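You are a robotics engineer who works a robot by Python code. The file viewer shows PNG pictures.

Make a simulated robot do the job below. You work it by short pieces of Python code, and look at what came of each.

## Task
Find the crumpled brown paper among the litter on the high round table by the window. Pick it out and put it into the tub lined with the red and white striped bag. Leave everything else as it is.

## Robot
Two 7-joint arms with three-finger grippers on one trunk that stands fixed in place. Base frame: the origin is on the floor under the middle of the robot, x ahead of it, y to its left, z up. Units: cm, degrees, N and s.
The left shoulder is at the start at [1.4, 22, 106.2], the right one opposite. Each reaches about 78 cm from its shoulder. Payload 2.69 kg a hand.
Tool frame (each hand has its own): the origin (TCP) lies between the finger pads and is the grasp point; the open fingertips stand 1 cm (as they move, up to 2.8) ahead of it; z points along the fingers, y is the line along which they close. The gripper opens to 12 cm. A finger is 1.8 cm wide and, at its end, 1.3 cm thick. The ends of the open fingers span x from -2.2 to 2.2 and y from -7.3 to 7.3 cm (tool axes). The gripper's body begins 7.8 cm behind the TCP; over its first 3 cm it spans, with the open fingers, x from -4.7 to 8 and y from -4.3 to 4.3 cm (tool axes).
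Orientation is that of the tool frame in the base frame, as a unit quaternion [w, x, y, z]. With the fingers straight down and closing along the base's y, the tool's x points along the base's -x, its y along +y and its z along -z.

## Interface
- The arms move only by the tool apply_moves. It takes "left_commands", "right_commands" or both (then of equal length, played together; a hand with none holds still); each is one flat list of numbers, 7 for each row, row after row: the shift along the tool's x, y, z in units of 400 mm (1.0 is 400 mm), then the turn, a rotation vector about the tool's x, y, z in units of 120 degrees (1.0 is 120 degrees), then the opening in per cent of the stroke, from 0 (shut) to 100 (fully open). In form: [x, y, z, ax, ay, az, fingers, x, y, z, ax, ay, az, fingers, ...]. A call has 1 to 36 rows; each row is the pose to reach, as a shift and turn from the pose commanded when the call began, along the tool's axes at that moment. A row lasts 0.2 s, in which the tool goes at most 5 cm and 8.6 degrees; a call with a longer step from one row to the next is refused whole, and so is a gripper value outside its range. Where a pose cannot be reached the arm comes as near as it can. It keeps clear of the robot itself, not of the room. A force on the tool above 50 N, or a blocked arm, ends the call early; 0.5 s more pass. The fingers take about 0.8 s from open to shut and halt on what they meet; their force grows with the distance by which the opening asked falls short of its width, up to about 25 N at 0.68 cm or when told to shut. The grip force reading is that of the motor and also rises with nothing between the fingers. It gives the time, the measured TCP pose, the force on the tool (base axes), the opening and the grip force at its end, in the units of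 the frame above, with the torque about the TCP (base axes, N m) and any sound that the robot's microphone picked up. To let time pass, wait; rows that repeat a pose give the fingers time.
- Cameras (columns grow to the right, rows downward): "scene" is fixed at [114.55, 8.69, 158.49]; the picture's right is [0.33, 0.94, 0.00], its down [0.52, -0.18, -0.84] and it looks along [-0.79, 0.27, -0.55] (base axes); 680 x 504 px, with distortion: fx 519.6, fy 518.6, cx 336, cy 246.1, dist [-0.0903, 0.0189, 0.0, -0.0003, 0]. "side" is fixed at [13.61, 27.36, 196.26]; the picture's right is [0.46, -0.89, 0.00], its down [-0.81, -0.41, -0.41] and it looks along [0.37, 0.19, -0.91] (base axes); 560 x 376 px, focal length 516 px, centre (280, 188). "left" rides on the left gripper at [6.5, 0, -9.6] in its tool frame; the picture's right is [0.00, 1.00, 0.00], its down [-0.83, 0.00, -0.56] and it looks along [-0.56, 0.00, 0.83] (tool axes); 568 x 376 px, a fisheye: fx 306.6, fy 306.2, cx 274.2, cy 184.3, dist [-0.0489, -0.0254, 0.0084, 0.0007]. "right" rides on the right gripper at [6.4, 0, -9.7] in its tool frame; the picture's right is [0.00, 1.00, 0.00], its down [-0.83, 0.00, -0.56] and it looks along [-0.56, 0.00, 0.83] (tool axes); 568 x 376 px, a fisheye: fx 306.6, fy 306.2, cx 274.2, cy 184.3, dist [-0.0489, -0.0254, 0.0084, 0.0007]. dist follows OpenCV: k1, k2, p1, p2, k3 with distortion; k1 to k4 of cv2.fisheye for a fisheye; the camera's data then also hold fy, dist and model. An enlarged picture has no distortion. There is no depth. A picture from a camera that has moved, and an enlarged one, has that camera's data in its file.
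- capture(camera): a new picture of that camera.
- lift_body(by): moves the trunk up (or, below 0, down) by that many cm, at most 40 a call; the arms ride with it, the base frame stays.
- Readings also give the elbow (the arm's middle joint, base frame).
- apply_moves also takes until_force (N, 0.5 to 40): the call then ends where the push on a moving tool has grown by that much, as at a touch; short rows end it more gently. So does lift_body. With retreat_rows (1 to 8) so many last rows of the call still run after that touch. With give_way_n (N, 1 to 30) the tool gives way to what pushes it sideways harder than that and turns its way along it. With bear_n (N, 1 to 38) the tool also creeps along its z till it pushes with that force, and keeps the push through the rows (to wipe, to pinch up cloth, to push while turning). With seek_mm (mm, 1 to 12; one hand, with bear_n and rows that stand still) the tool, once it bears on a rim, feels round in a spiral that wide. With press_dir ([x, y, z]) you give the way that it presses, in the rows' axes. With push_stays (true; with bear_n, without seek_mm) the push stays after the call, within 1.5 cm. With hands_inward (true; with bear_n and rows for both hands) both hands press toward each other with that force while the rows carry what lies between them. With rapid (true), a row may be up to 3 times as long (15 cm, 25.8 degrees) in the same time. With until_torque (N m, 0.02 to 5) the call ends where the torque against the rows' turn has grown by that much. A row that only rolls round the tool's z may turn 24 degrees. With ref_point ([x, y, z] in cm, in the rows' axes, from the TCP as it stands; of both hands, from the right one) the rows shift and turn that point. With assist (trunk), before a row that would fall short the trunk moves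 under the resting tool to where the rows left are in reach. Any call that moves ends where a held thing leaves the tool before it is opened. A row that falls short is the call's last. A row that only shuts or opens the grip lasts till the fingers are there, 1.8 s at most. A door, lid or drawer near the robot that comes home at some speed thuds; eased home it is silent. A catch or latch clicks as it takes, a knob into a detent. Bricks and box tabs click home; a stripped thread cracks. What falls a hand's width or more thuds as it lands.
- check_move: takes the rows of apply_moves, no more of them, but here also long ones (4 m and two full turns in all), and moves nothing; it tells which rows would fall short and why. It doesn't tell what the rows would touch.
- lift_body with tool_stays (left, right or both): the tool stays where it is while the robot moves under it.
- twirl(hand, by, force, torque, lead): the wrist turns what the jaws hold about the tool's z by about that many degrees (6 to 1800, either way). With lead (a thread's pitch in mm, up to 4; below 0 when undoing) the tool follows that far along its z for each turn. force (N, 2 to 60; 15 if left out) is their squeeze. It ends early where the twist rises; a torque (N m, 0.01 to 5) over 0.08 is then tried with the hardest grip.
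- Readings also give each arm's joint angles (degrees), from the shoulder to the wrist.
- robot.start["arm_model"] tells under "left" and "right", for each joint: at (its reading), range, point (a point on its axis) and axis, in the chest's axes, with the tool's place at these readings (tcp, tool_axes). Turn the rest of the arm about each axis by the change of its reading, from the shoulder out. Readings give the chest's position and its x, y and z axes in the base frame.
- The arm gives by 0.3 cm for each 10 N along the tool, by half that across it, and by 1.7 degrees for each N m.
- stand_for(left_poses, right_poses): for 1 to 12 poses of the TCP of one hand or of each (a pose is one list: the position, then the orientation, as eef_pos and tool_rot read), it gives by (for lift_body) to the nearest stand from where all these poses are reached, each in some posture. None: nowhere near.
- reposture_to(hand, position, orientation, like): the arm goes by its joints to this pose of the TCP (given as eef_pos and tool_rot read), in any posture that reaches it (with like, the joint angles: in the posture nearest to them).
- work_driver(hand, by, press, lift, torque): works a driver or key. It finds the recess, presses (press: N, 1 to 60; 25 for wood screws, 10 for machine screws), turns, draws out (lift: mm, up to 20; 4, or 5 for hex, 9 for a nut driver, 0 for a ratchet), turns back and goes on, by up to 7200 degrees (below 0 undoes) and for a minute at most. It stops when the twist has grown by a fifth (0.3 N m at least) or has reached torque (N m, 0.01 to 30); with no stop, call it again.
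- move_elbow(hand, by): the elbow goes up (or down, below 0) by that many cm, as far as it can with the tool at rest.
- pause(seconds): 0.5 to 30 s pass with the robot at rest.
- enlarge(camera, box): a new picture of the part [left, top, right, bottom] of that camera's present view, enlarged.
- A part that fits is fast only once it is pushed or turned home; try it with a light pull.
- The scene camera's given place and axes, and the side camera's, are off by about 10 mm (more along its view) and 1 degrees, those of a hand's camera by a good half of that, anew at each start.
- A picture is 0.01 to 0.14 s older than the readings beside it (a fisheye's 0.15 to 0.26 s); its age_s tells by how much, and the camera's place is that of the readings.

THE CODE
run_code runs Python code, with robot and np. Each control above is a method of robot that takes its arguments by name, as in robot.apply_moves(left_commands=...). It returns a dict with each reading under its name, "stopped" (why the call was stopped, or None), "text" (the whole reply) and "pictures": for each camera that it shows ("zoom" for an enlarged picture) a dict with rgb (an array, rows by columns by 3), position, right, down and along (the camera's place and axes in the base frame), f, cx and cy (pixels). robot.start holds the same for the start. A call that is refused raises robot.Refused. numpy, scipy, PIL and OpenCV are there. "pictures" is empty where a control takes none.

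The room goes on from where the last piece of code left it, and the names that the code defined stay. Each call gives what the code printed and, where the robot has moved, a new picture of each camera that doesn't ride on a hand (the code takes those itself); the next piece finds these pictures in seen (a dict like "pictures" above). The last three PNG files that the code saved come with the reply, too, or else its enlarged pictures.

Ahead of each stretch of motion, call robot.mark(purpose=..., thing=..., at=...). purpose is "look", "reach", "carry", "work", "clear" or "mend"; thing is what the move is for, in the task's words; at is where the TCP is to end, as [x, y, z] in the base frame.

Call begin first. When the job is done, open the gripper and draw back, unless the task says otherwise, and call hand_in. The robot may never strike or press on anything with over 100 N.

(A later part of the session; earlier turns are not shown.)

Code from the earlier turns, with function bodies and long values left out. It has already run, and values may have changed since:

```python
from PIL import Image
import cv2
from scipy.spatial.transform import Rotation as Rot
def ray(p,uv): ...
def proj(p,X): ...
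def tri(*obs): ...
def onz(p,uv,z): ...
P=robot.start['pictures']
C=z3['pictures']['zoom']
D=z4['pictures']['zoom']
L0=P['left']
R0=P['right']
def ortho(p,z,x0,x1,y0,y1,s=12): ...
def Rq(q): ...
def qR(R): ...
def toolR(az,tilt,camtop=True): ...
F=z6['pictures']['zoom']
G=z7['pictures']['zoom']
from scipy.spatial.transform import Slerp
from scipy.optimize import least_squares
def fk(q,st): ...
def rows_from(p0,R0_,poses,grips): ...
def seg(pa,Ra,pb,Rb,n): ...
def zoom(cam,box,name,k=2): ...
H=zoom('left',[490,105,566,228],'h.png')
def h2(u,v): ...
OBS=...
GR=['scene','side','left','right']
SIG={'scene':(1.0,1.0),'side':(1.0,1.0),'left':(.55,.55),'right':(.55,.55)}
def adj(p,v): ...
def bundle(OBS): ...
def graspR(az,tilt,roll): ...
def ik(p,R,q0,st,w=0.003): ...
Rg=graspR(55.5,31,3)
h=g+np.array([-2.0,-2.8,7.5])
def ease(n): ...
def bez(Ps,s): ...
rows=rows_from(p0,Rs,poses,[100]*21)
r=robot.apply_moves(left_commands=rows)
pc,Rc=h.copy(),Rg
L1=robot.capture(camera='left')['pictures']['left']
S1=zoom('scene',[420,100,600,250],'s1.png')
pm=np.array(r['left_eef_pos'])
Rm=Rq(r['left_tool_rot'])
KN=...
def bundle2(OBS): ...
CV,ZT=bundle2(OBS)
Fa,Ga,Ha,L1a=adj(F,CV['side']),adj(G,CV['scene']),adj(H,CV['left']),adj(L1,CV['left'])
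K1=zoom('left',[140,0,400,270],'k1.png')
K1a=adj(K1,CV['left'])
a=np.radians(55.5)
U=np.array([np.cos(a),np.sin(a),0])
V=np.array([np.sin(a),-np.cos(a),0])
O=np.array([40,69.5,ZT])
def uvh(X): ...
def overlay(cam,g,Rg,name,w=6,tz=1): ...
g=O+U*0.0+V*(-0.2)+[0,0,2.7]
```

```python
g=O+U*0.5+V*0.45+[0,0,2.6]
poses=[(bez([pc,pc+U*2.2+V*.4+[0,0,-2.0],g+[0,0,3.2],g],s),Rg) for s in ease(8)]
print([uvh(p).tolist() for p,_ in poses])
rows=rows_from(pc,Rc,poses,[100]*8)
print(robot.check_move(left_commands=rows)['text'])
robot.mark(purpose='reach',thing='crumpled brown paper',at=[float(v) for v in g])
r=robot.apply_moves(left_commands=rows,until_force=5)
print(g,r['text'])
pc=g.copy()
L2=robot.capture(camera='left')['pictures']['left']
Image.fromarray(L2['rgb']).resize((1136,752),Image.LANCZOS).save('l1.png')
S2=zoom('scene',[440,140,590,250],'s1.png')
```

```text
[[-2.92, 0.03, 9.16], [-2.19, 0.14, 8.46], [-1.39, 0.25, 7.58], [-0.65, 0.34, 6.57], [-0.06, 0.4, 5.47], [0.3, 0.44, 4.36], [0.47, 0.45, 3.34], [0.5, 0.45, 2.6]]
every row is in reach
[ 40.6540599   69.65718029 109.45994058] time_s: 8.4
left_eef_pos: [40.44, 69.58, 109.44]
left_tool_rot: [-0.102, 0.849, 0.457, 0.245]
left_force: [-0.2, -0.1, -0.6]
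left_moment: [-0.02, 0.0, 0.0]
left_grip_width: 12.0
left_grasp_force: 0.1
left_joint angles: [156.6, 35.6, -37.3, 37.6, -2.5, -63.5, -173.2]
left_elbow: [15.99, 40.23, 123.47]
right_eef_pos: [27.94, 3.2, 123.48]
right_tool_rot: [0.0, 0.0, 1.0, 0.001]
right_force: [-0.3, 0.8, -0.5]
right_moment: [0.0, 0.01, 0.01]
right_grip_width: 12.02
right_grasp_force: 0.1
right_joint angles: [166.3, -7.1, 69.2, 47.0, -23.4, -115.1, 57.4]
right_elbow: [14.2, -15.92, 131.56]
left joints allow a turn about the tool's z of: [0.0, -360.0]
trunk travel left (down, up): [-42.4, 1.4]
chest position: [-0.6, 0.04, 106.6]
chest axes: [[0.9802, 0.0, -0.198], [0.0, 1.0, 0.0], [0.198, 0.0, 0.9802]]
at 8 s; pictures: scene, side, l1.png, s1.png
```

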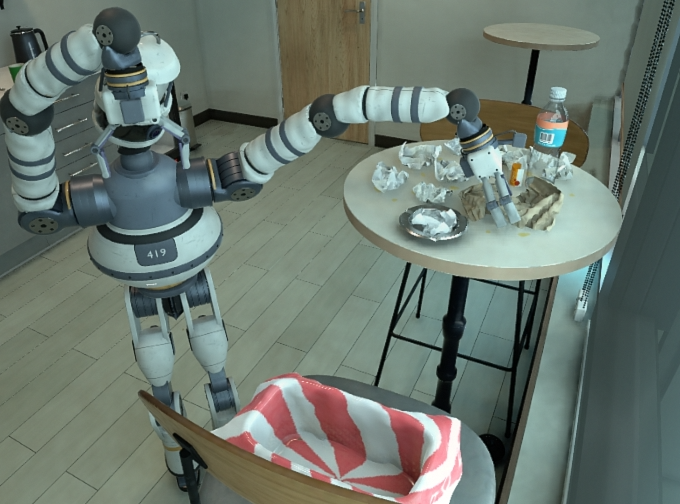

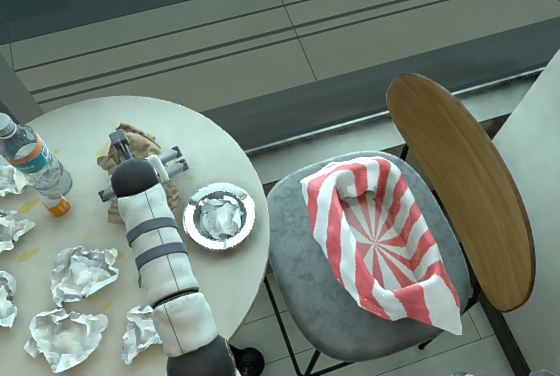

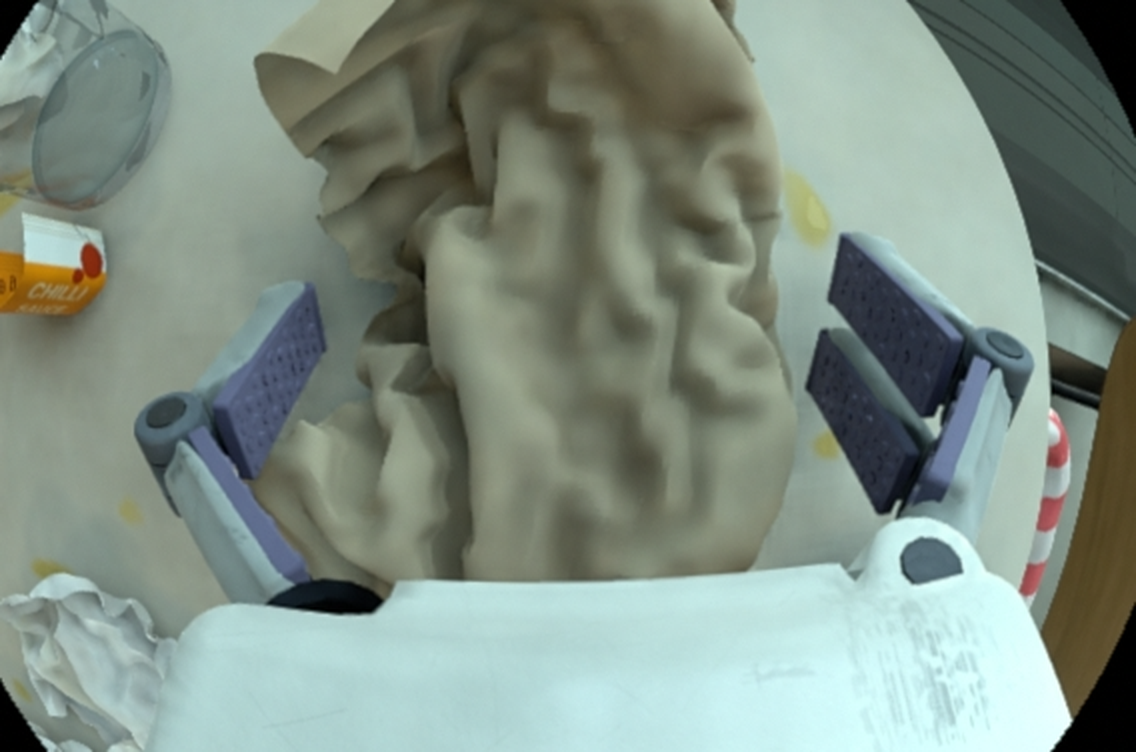

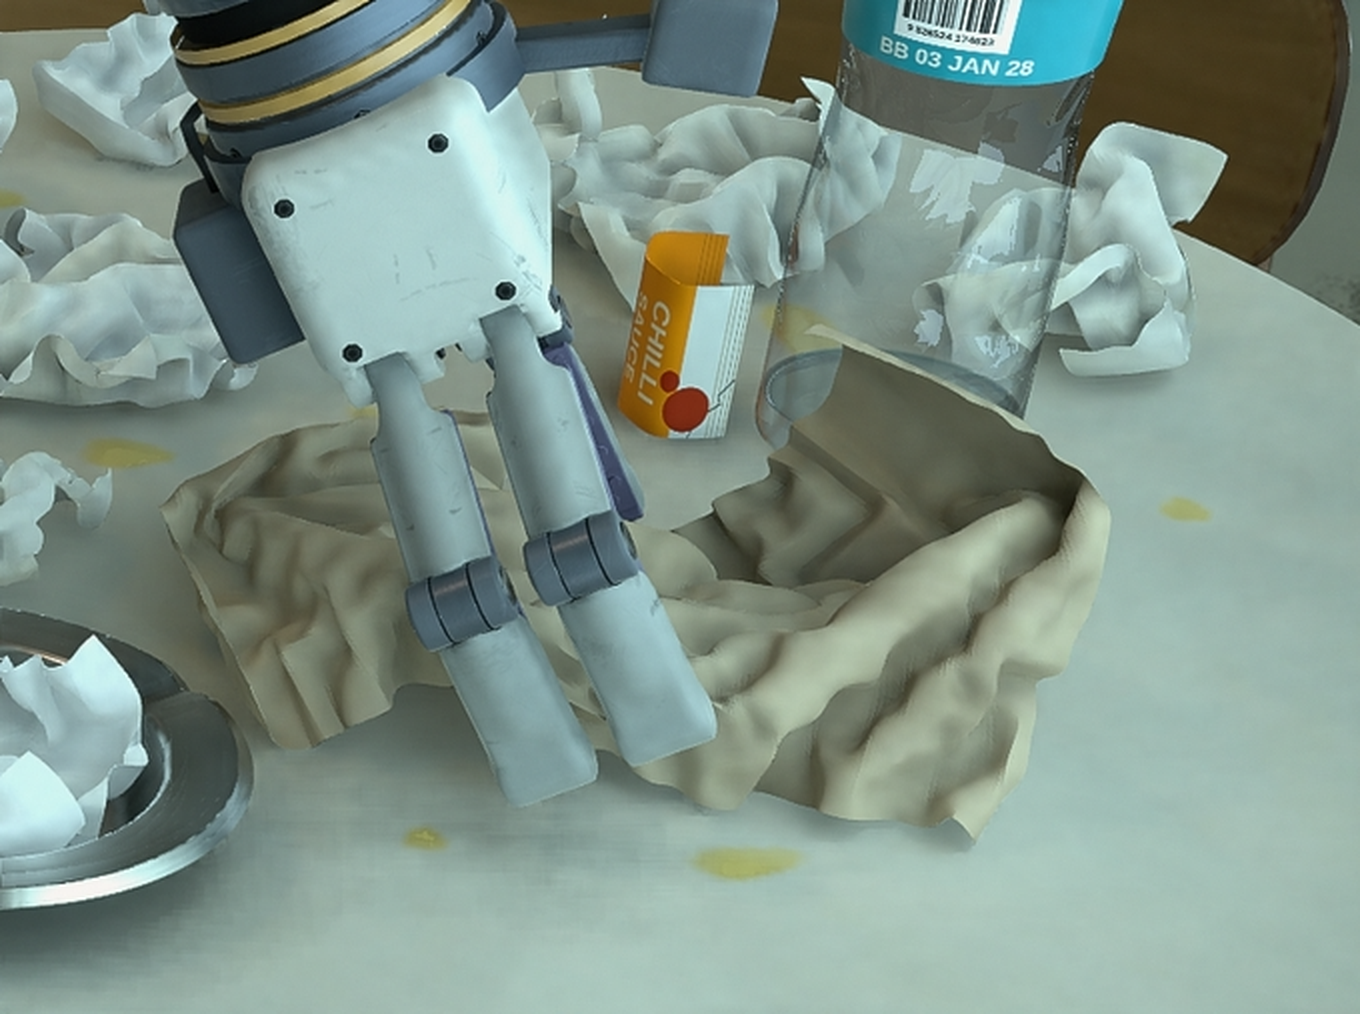

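```python
r=robot.apply_moves(left_commands=[0,0,0,0,0,0,73])
print(r['text'])
L3=robot.capture(camera='left')['pictures']['left']
Image.fromarray(L3['rgb']).resize((1136,752),Image.LANCZOS).save('l1.png')
S3=zoom('scene',[440,140,590,250],'s1.png')
```

```text
time_s: 9.4
left_eef_pos: [40.39, 69.43, 109.6]
left_tool_rot: [-0.096, 0.849, 0.455, 0.25]
left_force: [0.0, -2.6, 5.4]
left_mean force: [0.27, -1.25, 2.37]
left_moment: [-0.22, -0.19, -0.1]
left_grip_width: 8.73
left_grasp_force: 2.4
left_joint angles: [156.9, 35.8, -37.0, 37.5, -2.3, -63.5, -173.4]
left_elbow: [16.08, 40.39, 123.55]
right_eef_pos: [27.9, 3.0, 123.4]
right_tool_rot: [0.0, 0.0, 1.0, 0.001]
right_force: [-0.5, 0.1, 0.2]
right_mean force: [0.14, 0.06, -0.17]
right_moment: [-0.02, 0.01, 0.0]
right_grip_width: 12.02
right_grasp_force: 0.1
right_joint angles: [166.2, -7.1, 69.2, 47.0, -23.4, -115.1, 57.4]
right_elbow: [14.2, -15.92, 131.56]
left joints allow a turn about the tool's z of: [0.0, -360.0]
trunk travel left (down, up): [-42.4, 1.4]
chest position: [-0.69, 0.02, 106.58]
chest axes: [[0.9803, 0.0001, -0.1973], [0.0, 1.0, 0.0007], [0.1973, -0.0007, 0.9803]]
at 9 s; pictures: scene, side, l1.png, s1.png
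```

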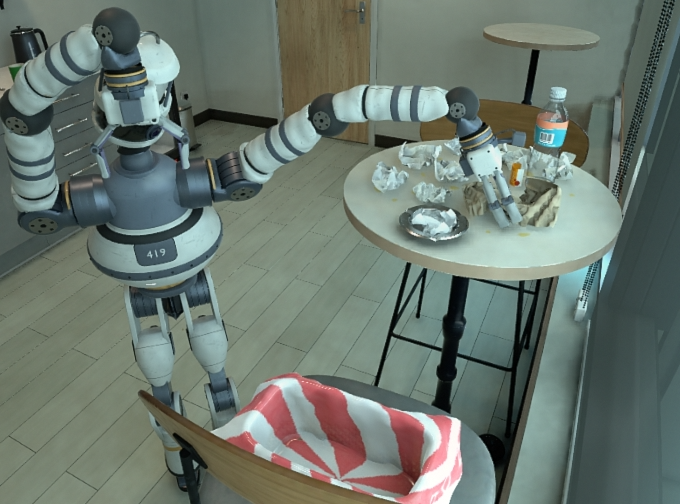

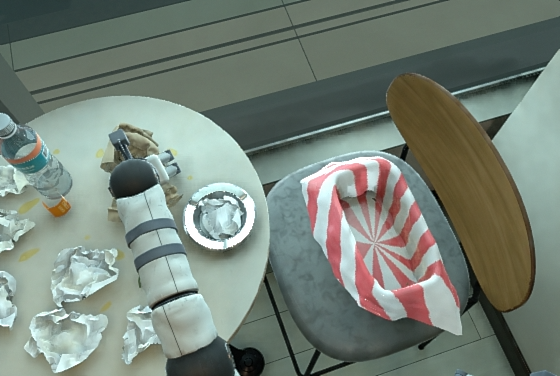

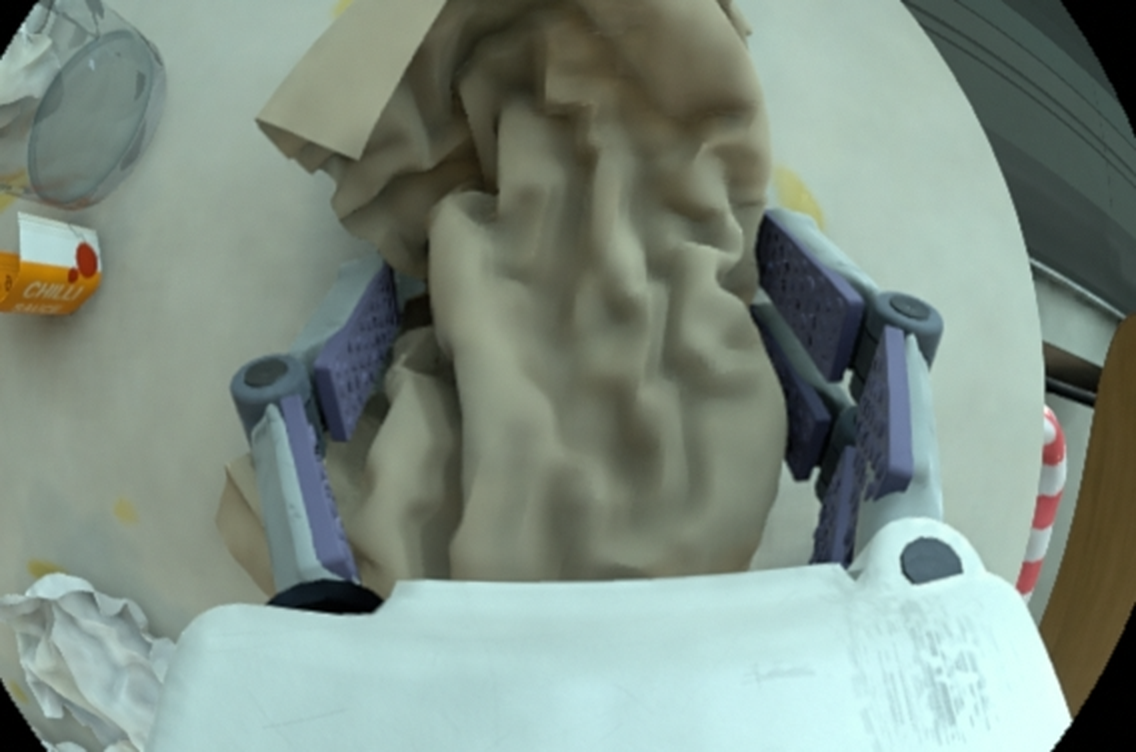

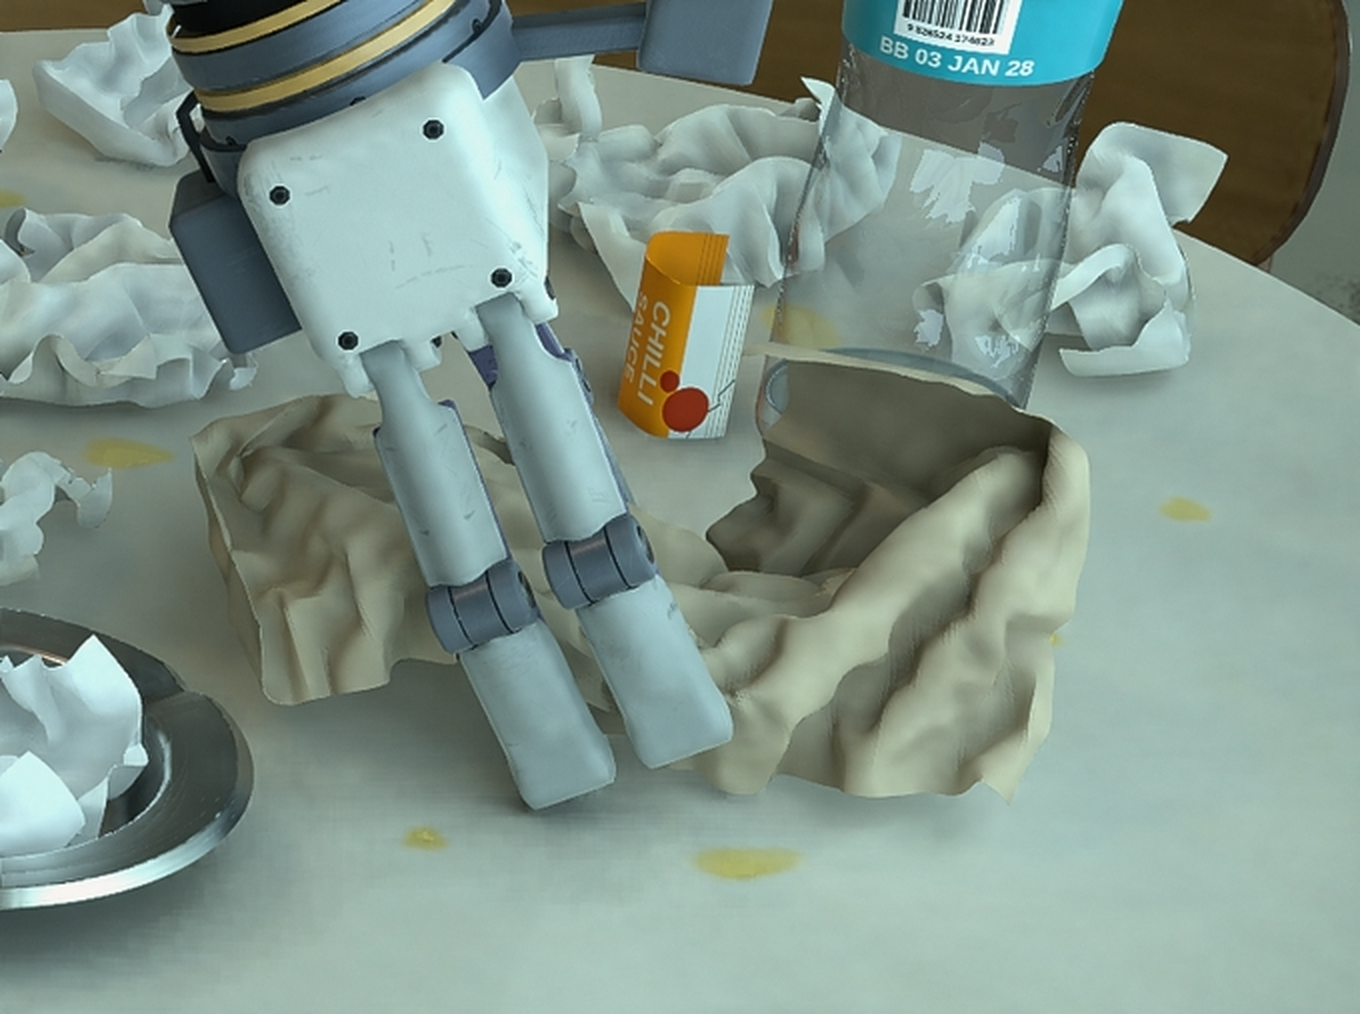

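```python
poses=[(pc+[0,0,dz],Rg) for dz in (0.3,0.45,0.6,0.7,0.75,0.75)]
r=robot.apply_moves(left_commands=rows_from(pc,Rc,poses,[66,59,52,46,42,42]))
pc=poses[-1][0]
print(r['text'])
L4=robot.capture(camera='left')['pictures']['left']
Image.fromarray(L4['rgb']).resize((1136,752),Image.LANCZOS).save('l1.png')
S4=zoom('scene',[440,140,590,250],'s1.png')
```

```text
time_s: 11.0
left_eef_pos: [40.51, 69.64, 110.39]
left_tool_rot: [-0.101, 0.847, 0.459, 0.247]
left_force: [2.1, 0.2, 3.2]
left_moment: [-0.09, -0.11, 0.07]
left_grip_width: 4.99
left_grasp_force: 2.2
left_joint angles: [155.6, 36.4, -36.3, 33.6, -2.8, -66.3, -173.0]
left_elbow: [16.42, 40.75, 123.13]
right_eef_pos: [27.93, 3.05, 123.42]
right_tool_rot: [0.0, 0.0, 1.0, 0.001]
right_force: [0.0, -0.2, -0.2]
right_moment: [0.01, -0.01, 0.02]
right_grip_width: 12.02
right_grasp_force: 0.0
right_joint angles: [166.3, -7.1, 69.2, 47.0, -23.4, -115.1, 57.4]
right_elbow: [14.2, -15.92, 131.56]
left joints allow a turn about the tool's z of: [0.0, -360.0]
trunk travel left (down, up): [-42.4, 1.4]
chest position: [-0.65, 0.07, 106.57]
chest axes: [[0.9802, 0.0, -0.1981], [0.0, 1.0, 0.0002], [0.1981, -0.0002, 0.9802]]
at 11 s; pictures: scene, side, l1.png, s1.png
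```

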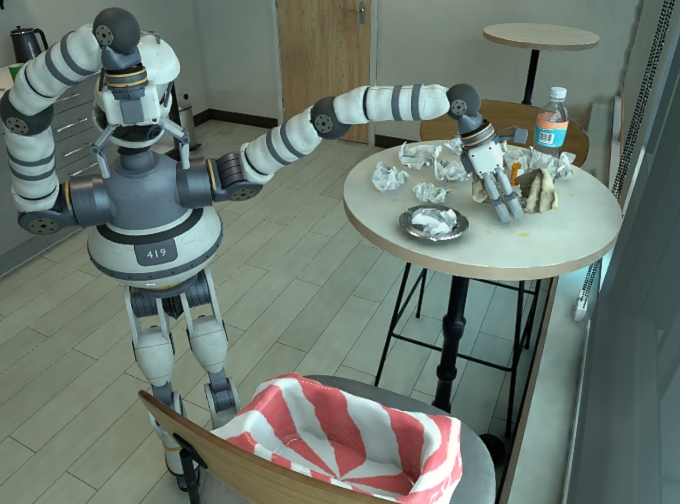

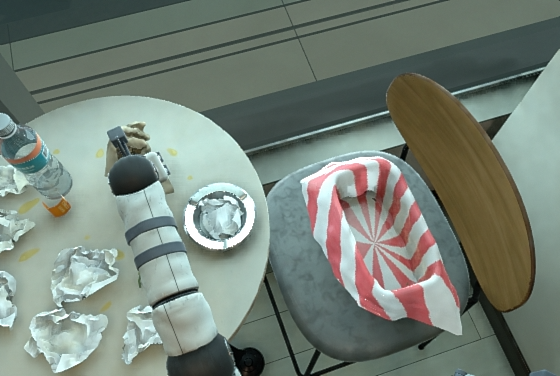

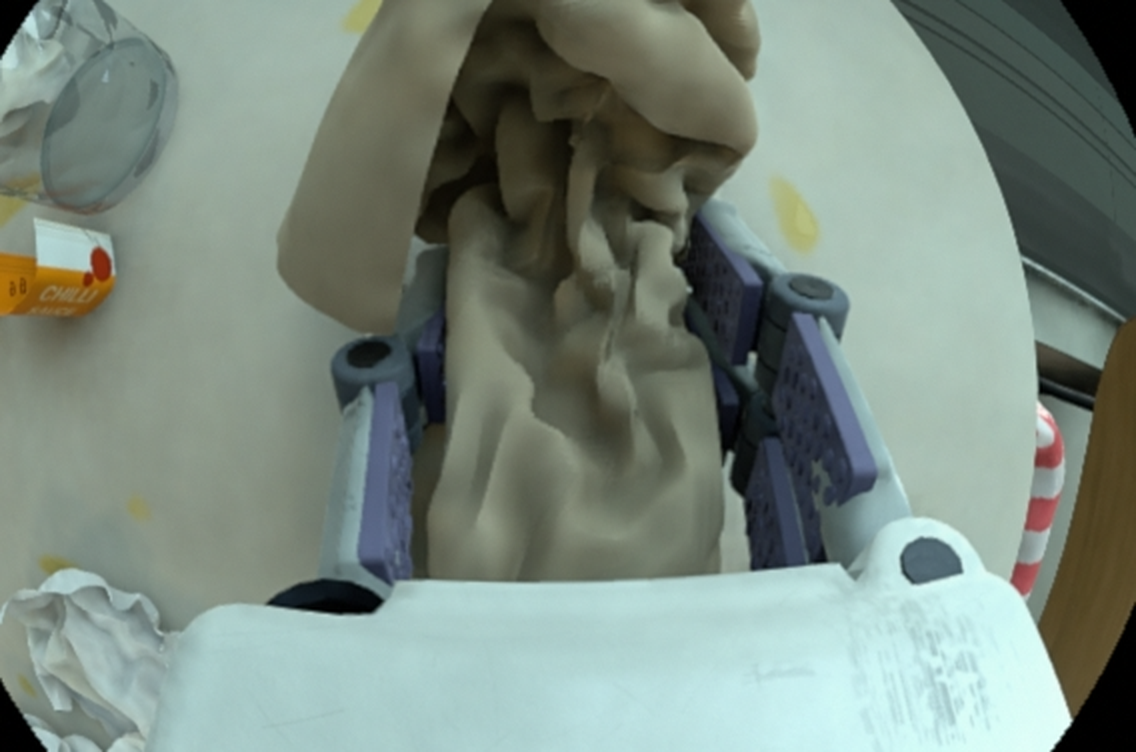

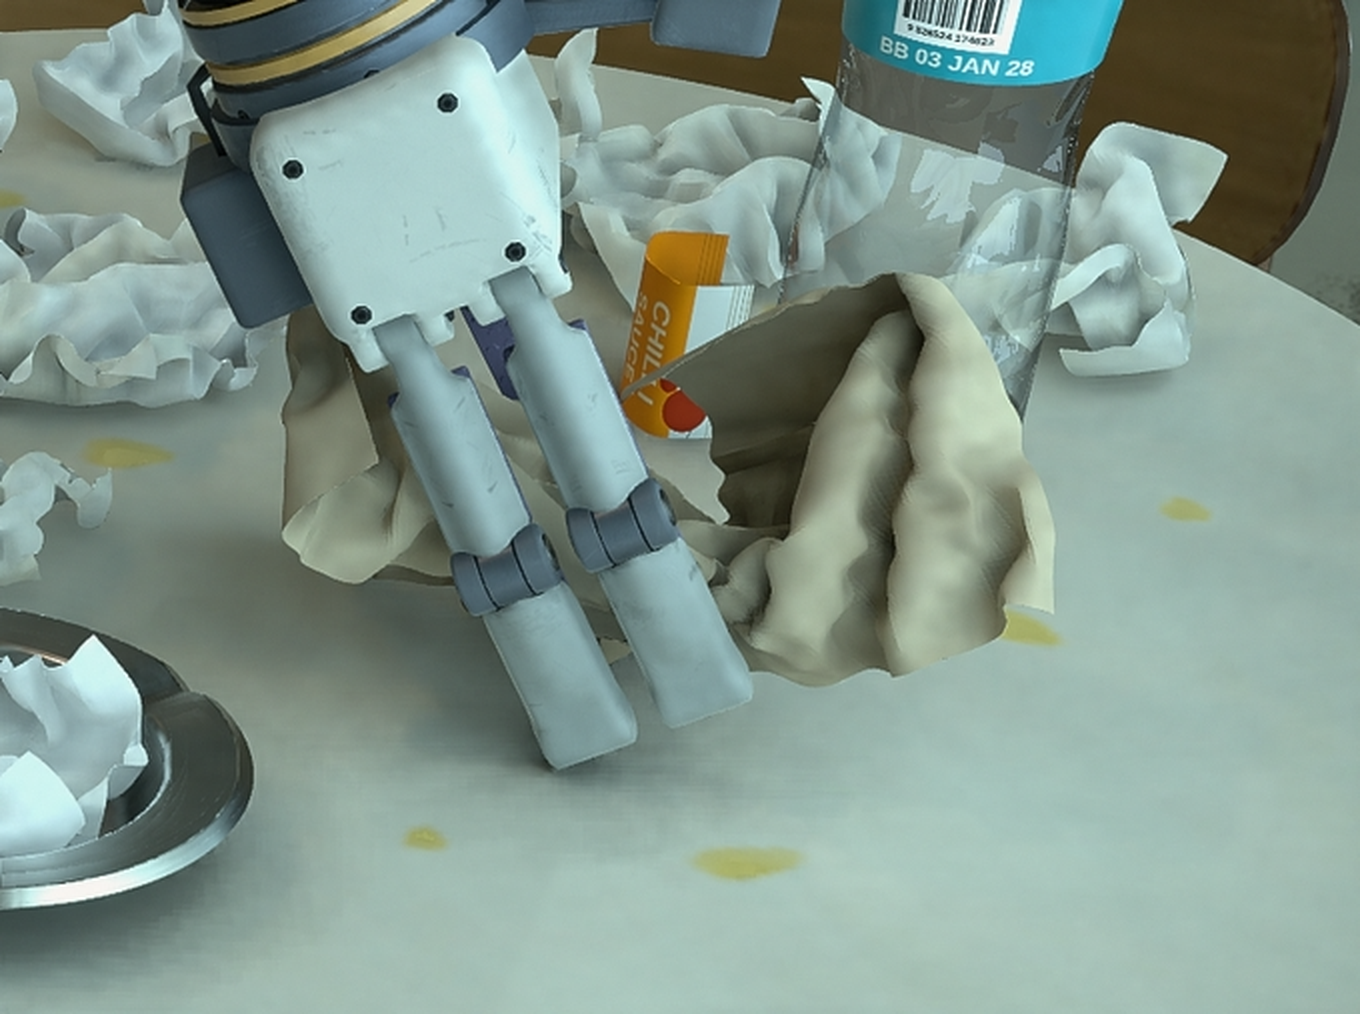

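```python
D2=zoom('side',[255,60,555,360],'d2.png')
D2a=adj(D2,CV['side']);Ca=adj(C,CV['scene']);Da=adj(D,CV['side']);L0a=adj(L0,CV['left']);R0a=adj(R0,CV['right'])
SCa=adj(P['scene'],CV['scene']);SDa=adj(seen['side'],CV['side'])
Image.fromarray(np.vstack([np.hstack([ortho(SDa,84,30,85,0,55,9),ortho(SCa,84,30,85,0,55,9)]),np.hstack([ortho(L0a,84,30,85,0,55,9),ortho(R0a,84,30,85,0,55,9)])])).save('o2.png')
print('rim corner near',tri((Ca,(195,200)),(Da,(272,268)),(R0a,(350,145))))
print('rim corner 2',tri((Ca,(135,312)),(Da,(358,238)),(R0a,(312,193))))
print('rim corner 3',tri((Ca,(535,300)),(Da,(192,92))))
print('back end1',tri((SDa,(518,312)),(R0a,(243,195)),(SCa,(140,392))))
print('back end2',tri((SDa,(398,74)),(R0a,(393,333))))
for uv in [(270,230),(262,180),(250,310),(200,368),(120,96)]:print('table',onz(SDa,uv,ZT))
```

```text
rim corner near (array([47.21, 18.38, 83.31]), [0.52, 1.23, 0.85])
rim corner 2 (array([56.88, 10.87, 84.22]), [0.1, 0.36, 0.32])
rim corner 3 (array([66.59, 39.91, 84.52]), [0.46, 0.46])
back end1 (array([51.85, -3.55, 94.35]), [1.65, 2.6, 1.31])
back end2 (array([93.47, 36.42, 98.05]), [0.6, 0.6])
table [ 42.47  43.97 106.86]
table [ 50.79  50.02 106.86]
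table [ 28.01  40.31 106.86]
table [ 16.02  43.1  106.86]
table [ 54.5   85.21 106.86]
at 11 s; pictures: d2.png, o2.png
```

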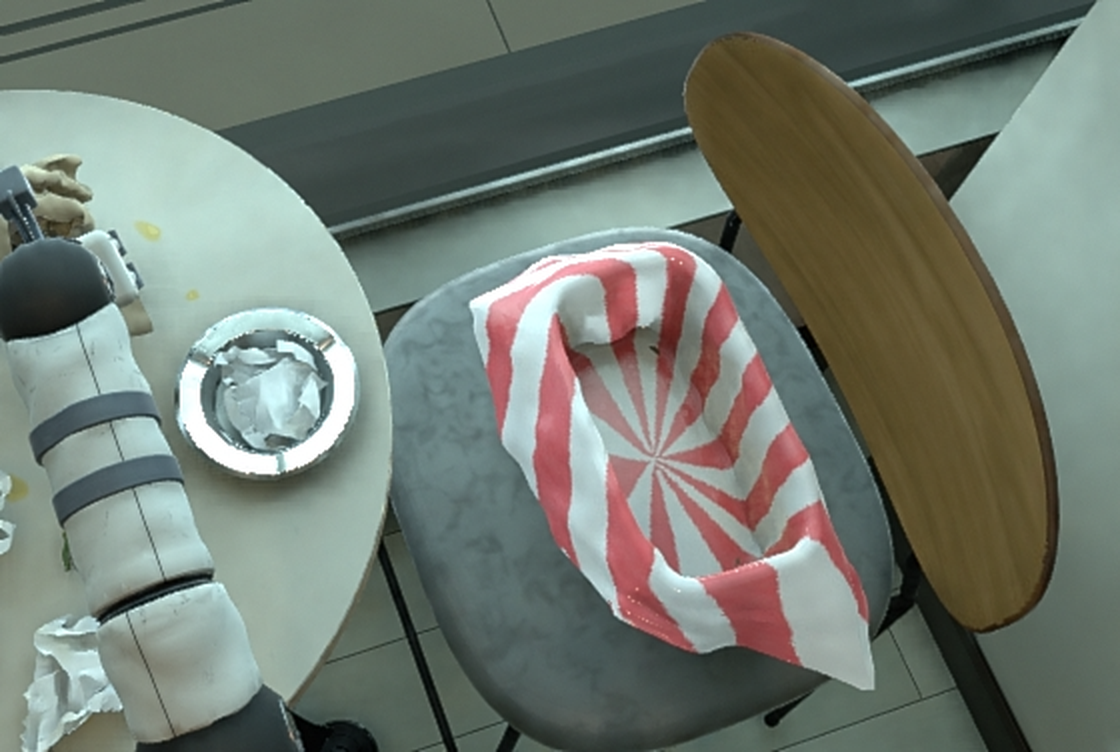

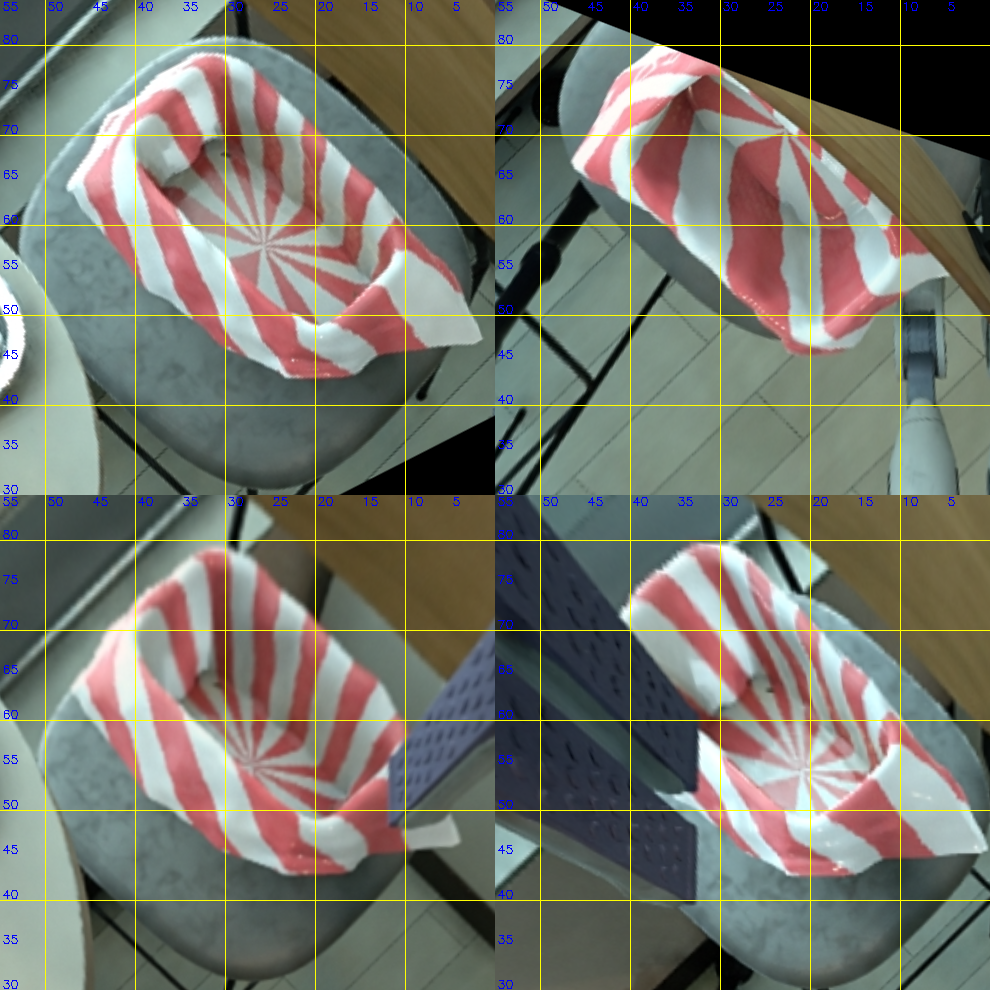

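```python
from scipy.interpolate import CubicSpline
Rt=graspR(51,31,0);tub=np.array([62.5,25.0,82.0]);hov=np.array([62.0,24.6,92.5])
W=np.array([pc,pc+[-0.5,-1.0,3.5],[40.3,64.5,118.0],[46,56,119.5],[54,43,117],[59.3,31,108.5],[61.4,25.8,99],hov])
d=np.r_[0,np.cumsum(np.linalg.norm(np.diff(W,axis=0),axis=1))];cs=CubicSpline(d/d[-1],W,bc_type='natural')
n=26;s_=np.arange(1,n+1)/n;ss=0.8*(3*s_**2-2*s_**3)+0.2*s_
sl=Slerp([0,0.25,1],Rot.concatenate([Rg,Rg,Rt]))
poses=[(cs(s),sl(min(s,1))) for s in ss]
q=np.array(r['left_joint angles'])
for p,R in poses+[(tub,Rt),(tub-[0,0,3],Rt)]:
    q,e=ik(p,R,q,r);pts=fk(q,r)[2]
    print(p.round(1),q.round(0),round(e,2),'elbow',pts[3].round(0),'edge dist',round(np.linalg.norm(p[:2]-[27.5,71])-31,1))
grips=[38,35]+[33]*(n-2)
rows=rows_from(pc,Rc,poses,grips)
print(robot.check_move(left_commands=rows+rows_from(pc,Rc,seg(hov,Rt,tub-[0,0,3],Rt,4),[33]*4))['text'])
print(np.linalg.norm(np.diff([p for p,_ in poses],axis=0),axis=1).max())
```

```text
[ 40.5  69.5 111. ] [ 156.   37.  -32.   31.   -7.  -68. -172.] 0.0 elbow [ 16.  41. 123.] edge dist -17.9
[ 40.4  69.2 112.1] [ 156.   37.  -32.   29.   -8.  -71. -172.] 0.0 elbow [ 16.  41. 123.] edge dist -18.0
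[ 40.2  68.7 113.7] [ 155.   37.  -31.   25.   -8.  -74. -172.] 0.0 elbow [ 16.  41. 123.] edge dist -18.1
[ 40.   67.6 115.4] [ 157.   35.  -32.   25.   -8.  -76. -171.] 0.0 elbow [ 16.  40. 124.] edge dist -18.1
[ 40.   65.9 117.1] [ 160.   32.  -32.   28.   -9.  -77. -170.] 0.0 elbow [ 16.  39. 125.] edge dist -17.5
[ 40.6  63.7 118.4] [ 162.   29.  -33.   32.   -9.  -77. -168.] 0.0 elbow [ 16.  38. 126.] edge dist -16.0
[ 41.9  61.3 119.3] [ 161.   26.  -32.   33.   -8.  -77. -165.] 0.0 elbow [ 16.  36. 127.] edge dist -13.7
[ 43.8  58.8 119.6] [ 160.   23.  -31.   33.   -7.  -78. -162.] 0.0 elbow [ 17.  35. 127.] edge dist -10.6
[ 46.   56.  119.5] [ 157.   20.  -30.   32.   -6.  -79. -159.] 0.0 elbow [ 19.  33. 127.] edge dist -7.2
[ 48.1  53.1 119.3] [ 154.   17.  -29.   30.   -5.  -80. -156.] 0.0 elbow [ 20.  32. 127.] edge dist -3.7
[ 50.1  50.1 118.9] [ 152.   14.  -27.   29.   -4.  -81. -153.] 0.0 elbow [ 21.  30. 126.] edge dist -0.2
[ 51.9  47.  118.3] [ 150.   11.  -26.   28.   -3.  -81. -150.] 0.0 elbow [ 22.  29. 126.] edge dist 3.2
[ 53.5  43.9 117.3] [ 148.    8.  -26.   29.   -3.  -81. -147.] 0.0 elbow [ 23.  27. 125.] edge dist 6.6
[ 55.1  40.8 116. ] [ 146.    4.  -25.   30.   -2.  -80. -143.] 0.0 elbow [ 24.  26. 125.] edge dist 9.9
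[ 56.4  37.8 114.4] [ 145.    1.  -24.   31.   -1.  -79. -140.] 0.0 elbow [ 24.  24. 124.] edge dist 13.0
[ 57.6  35.  112.4] [ 143.   -2.  -24.   33.   -1.  -77. -137.] 0.0 elbow [ 25.  22. 124.] edge dist 15.9
[ 58.7  32.5 110.2] [ 141.   -5.  -23.   34.   -0.  -75. -134.] 0.0 elbow [ 25.  21. 123.] edge dist 18.5
[ 59.6  30.4 107.7] [ 139.   -7.  -23.   36.    0.  -72. -132.] 0.0 elbow [ 26.  19. 122.] edge dist 20.8
[ 60.3  28.6 105.2] [ 137.  -10.  -22.   38.    0.  -70. -129.] 0.0 elbow [ 26.  18. 121.] edge dist 22.6
[ 60.8  27.2 102.7] [ 135.  -11.  -22.   39.    1.  -67. -127.] 0.0 elbow [ 27.  17. 120.] edge dist 24.0
[ 61.2  26.2 100.3] [ 133.  -13.  -22.   40.    1.  -65. -125.] 0.0 elbow [ 27.  17. 119.] edge dist 25.1
[61.5 25.5 98. ] [ 131.  -14.  -22.   41.    1.  -62. -124.] 0.0 elbow [ 27.  16. 118.] edge dist 25.8
[61.7 25.1 96.1] [ 130.  -14.  -22.   42.    1.  -60. -123.] 0.0 elbow [ 28.  16. 117.] edge dist 26.2
[61.8 24.9 94.5] [ 128.  -15.  -22.   43.    1.  -58. -122.] 0.0 elbow [ 28.  16. 117.] edge dist 26.5
[61.9 24.7 93.3] [ 127.  -15.  -22.   43.    0.  -57. -122.] 0.0 elbow [ 28.  16. 116.] edge dist 26.7
[62.  24.6 92.5] [ 126.  -15.  -22.   43.    0.  -57. -121.] 0.0 elbow [ 28.  15. 116.] edge dist 26.8
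[62.5 25.  82. ] [ 113.  -15.  -25.   39.   -1.  -48. -116.] 0.0 elbow [ 30.  16. 109.] edge dist 26.8
[62.5 25.  79. ] [ 108.  -14.  -25.   36.   -1.  -47. -114.] 0.0 elbow [ 30.  16. 107.] edge dist 26.8
every row is in reach
3.684498580846937
at 11 s; pictures: scene, side
```

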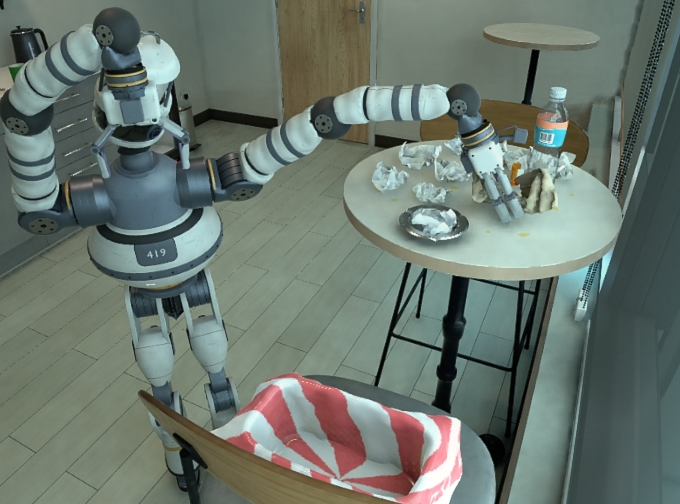

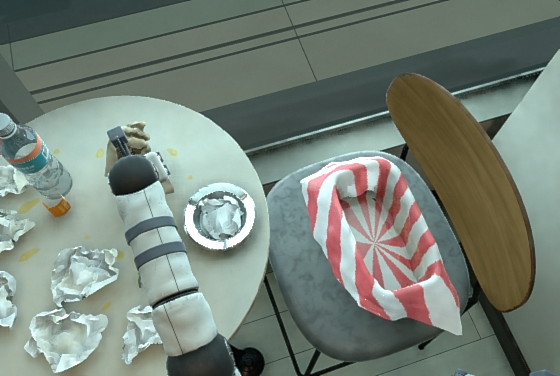

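```python
for tgt in ([60,19,97],[60,14,100],[58,8,103],[30,8,120]):
    ps=poses[:20]+seg(poses[19][0],poses[19][1],tgt,Rt,10)
    print(tgt,robot.check_move(left_commands=rows_from(pc,Rc,ps,[33]*30))['text'])
```

```text
[60, 19, 97] every row is in reach
[60, 14, 100] every row is in reach
[58, 8, 103] left hand would fall short: row 30 (row 30: the arm is stretched; short by 1.0 cm and 0.0 degrees; no clear posture reaches the last pose from here; it does with the tool turned by [3.0, -14.0, -5.0] degrees about the base axes; with assist the robot looks for a place from which the rows are in reach)
[30, 8, 120] left hand would fall short: row 26, 27, 28, 29, 30 (row 26: the arm would meet the other arm; short by 0.8 cm and 0.0 degrees; no clear posture reaches the last pose from here; with assist the robot looks for a place from which the rows are in reach)
at 11 s; pictures: scene, side
```

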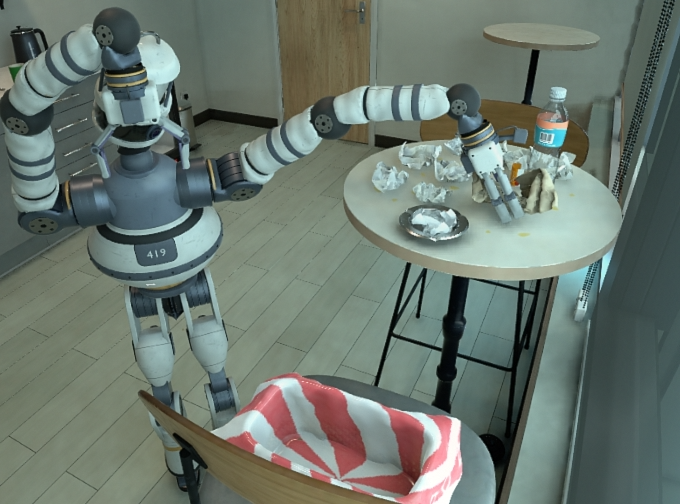

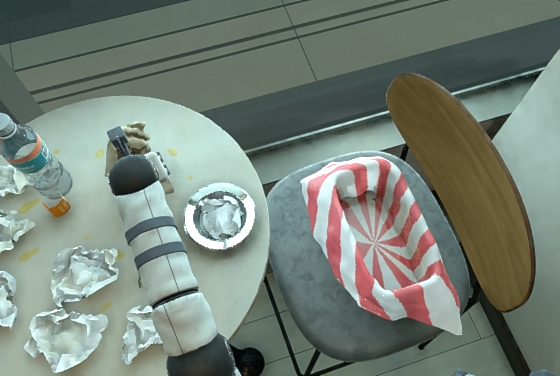

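```python
rows=rows_from(pc,Rc,poses,[38]*n)
robot.mark(purpose='carry',thing='crumpled brown paper',at=[float(v) for v in tub])
r=robot.apply_moves(left_commands=rows)
print(r['stopped'],r['text'])
pc,Rc=hov.copy(),Rt
L5=robot.capture(camera='left')['pictures']['left']
Image.fromarray(L5['rgb']).resize((1136,752),Image.LANCZOS).save('l1.png')
S5=zoom('scene',[200,290,490,504],'s1.png')
T5=zoom('side',[280,140,500,345],'t1.png')
```

```text
None time_s: 16.7
left_eef_pos: [62.13, 24.82, 92.67]
left_tool_rot: [-0.117, 0.869, 0.416, 0.24]
left_force: [0.3, -0.2, -0.1]
left_moment: [0.01, -0.03, -0.02]
left_grip_width: 4.36
left_grasp_force: 1.3
left_joint angles: [126.4, -15.0, -22.0, 43.3, 0.0, -56.6, -121.1]
left_elbow: [28.39, 15.68, 115.86]
right_eef_pos: [27.96, 3.2, 123.36]
right_tool_rot: [0.0, 0.0, 1.0, 0.001]
right_force: [-0.7, -1.1, -0.3]
right_moment: [0.01, 0.06, 0.0]
right_grip_width: 12.02
right_grasp_force: 0.0
right_joint angles: [166.3, -7.1, 69.2, 47.0, -23.3, -115.1, 57.4]
right_elbow: [14.4, -15.72, 131.75]
left joints allow a turn about the tool's z of: [60.0, -140.0]
trunk travel left (down, up): [-42.4, 1.4]
chest position: [-0.62, 0.04, 106.62]
chest axes: [[0.9802, 0.0, -0.198], [0.0, 1.0, 0.0], [0.198, 0.0, 0.9802]]
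at 17 s; pictures: scene, side, l1.png, s1.png, t1.png
```

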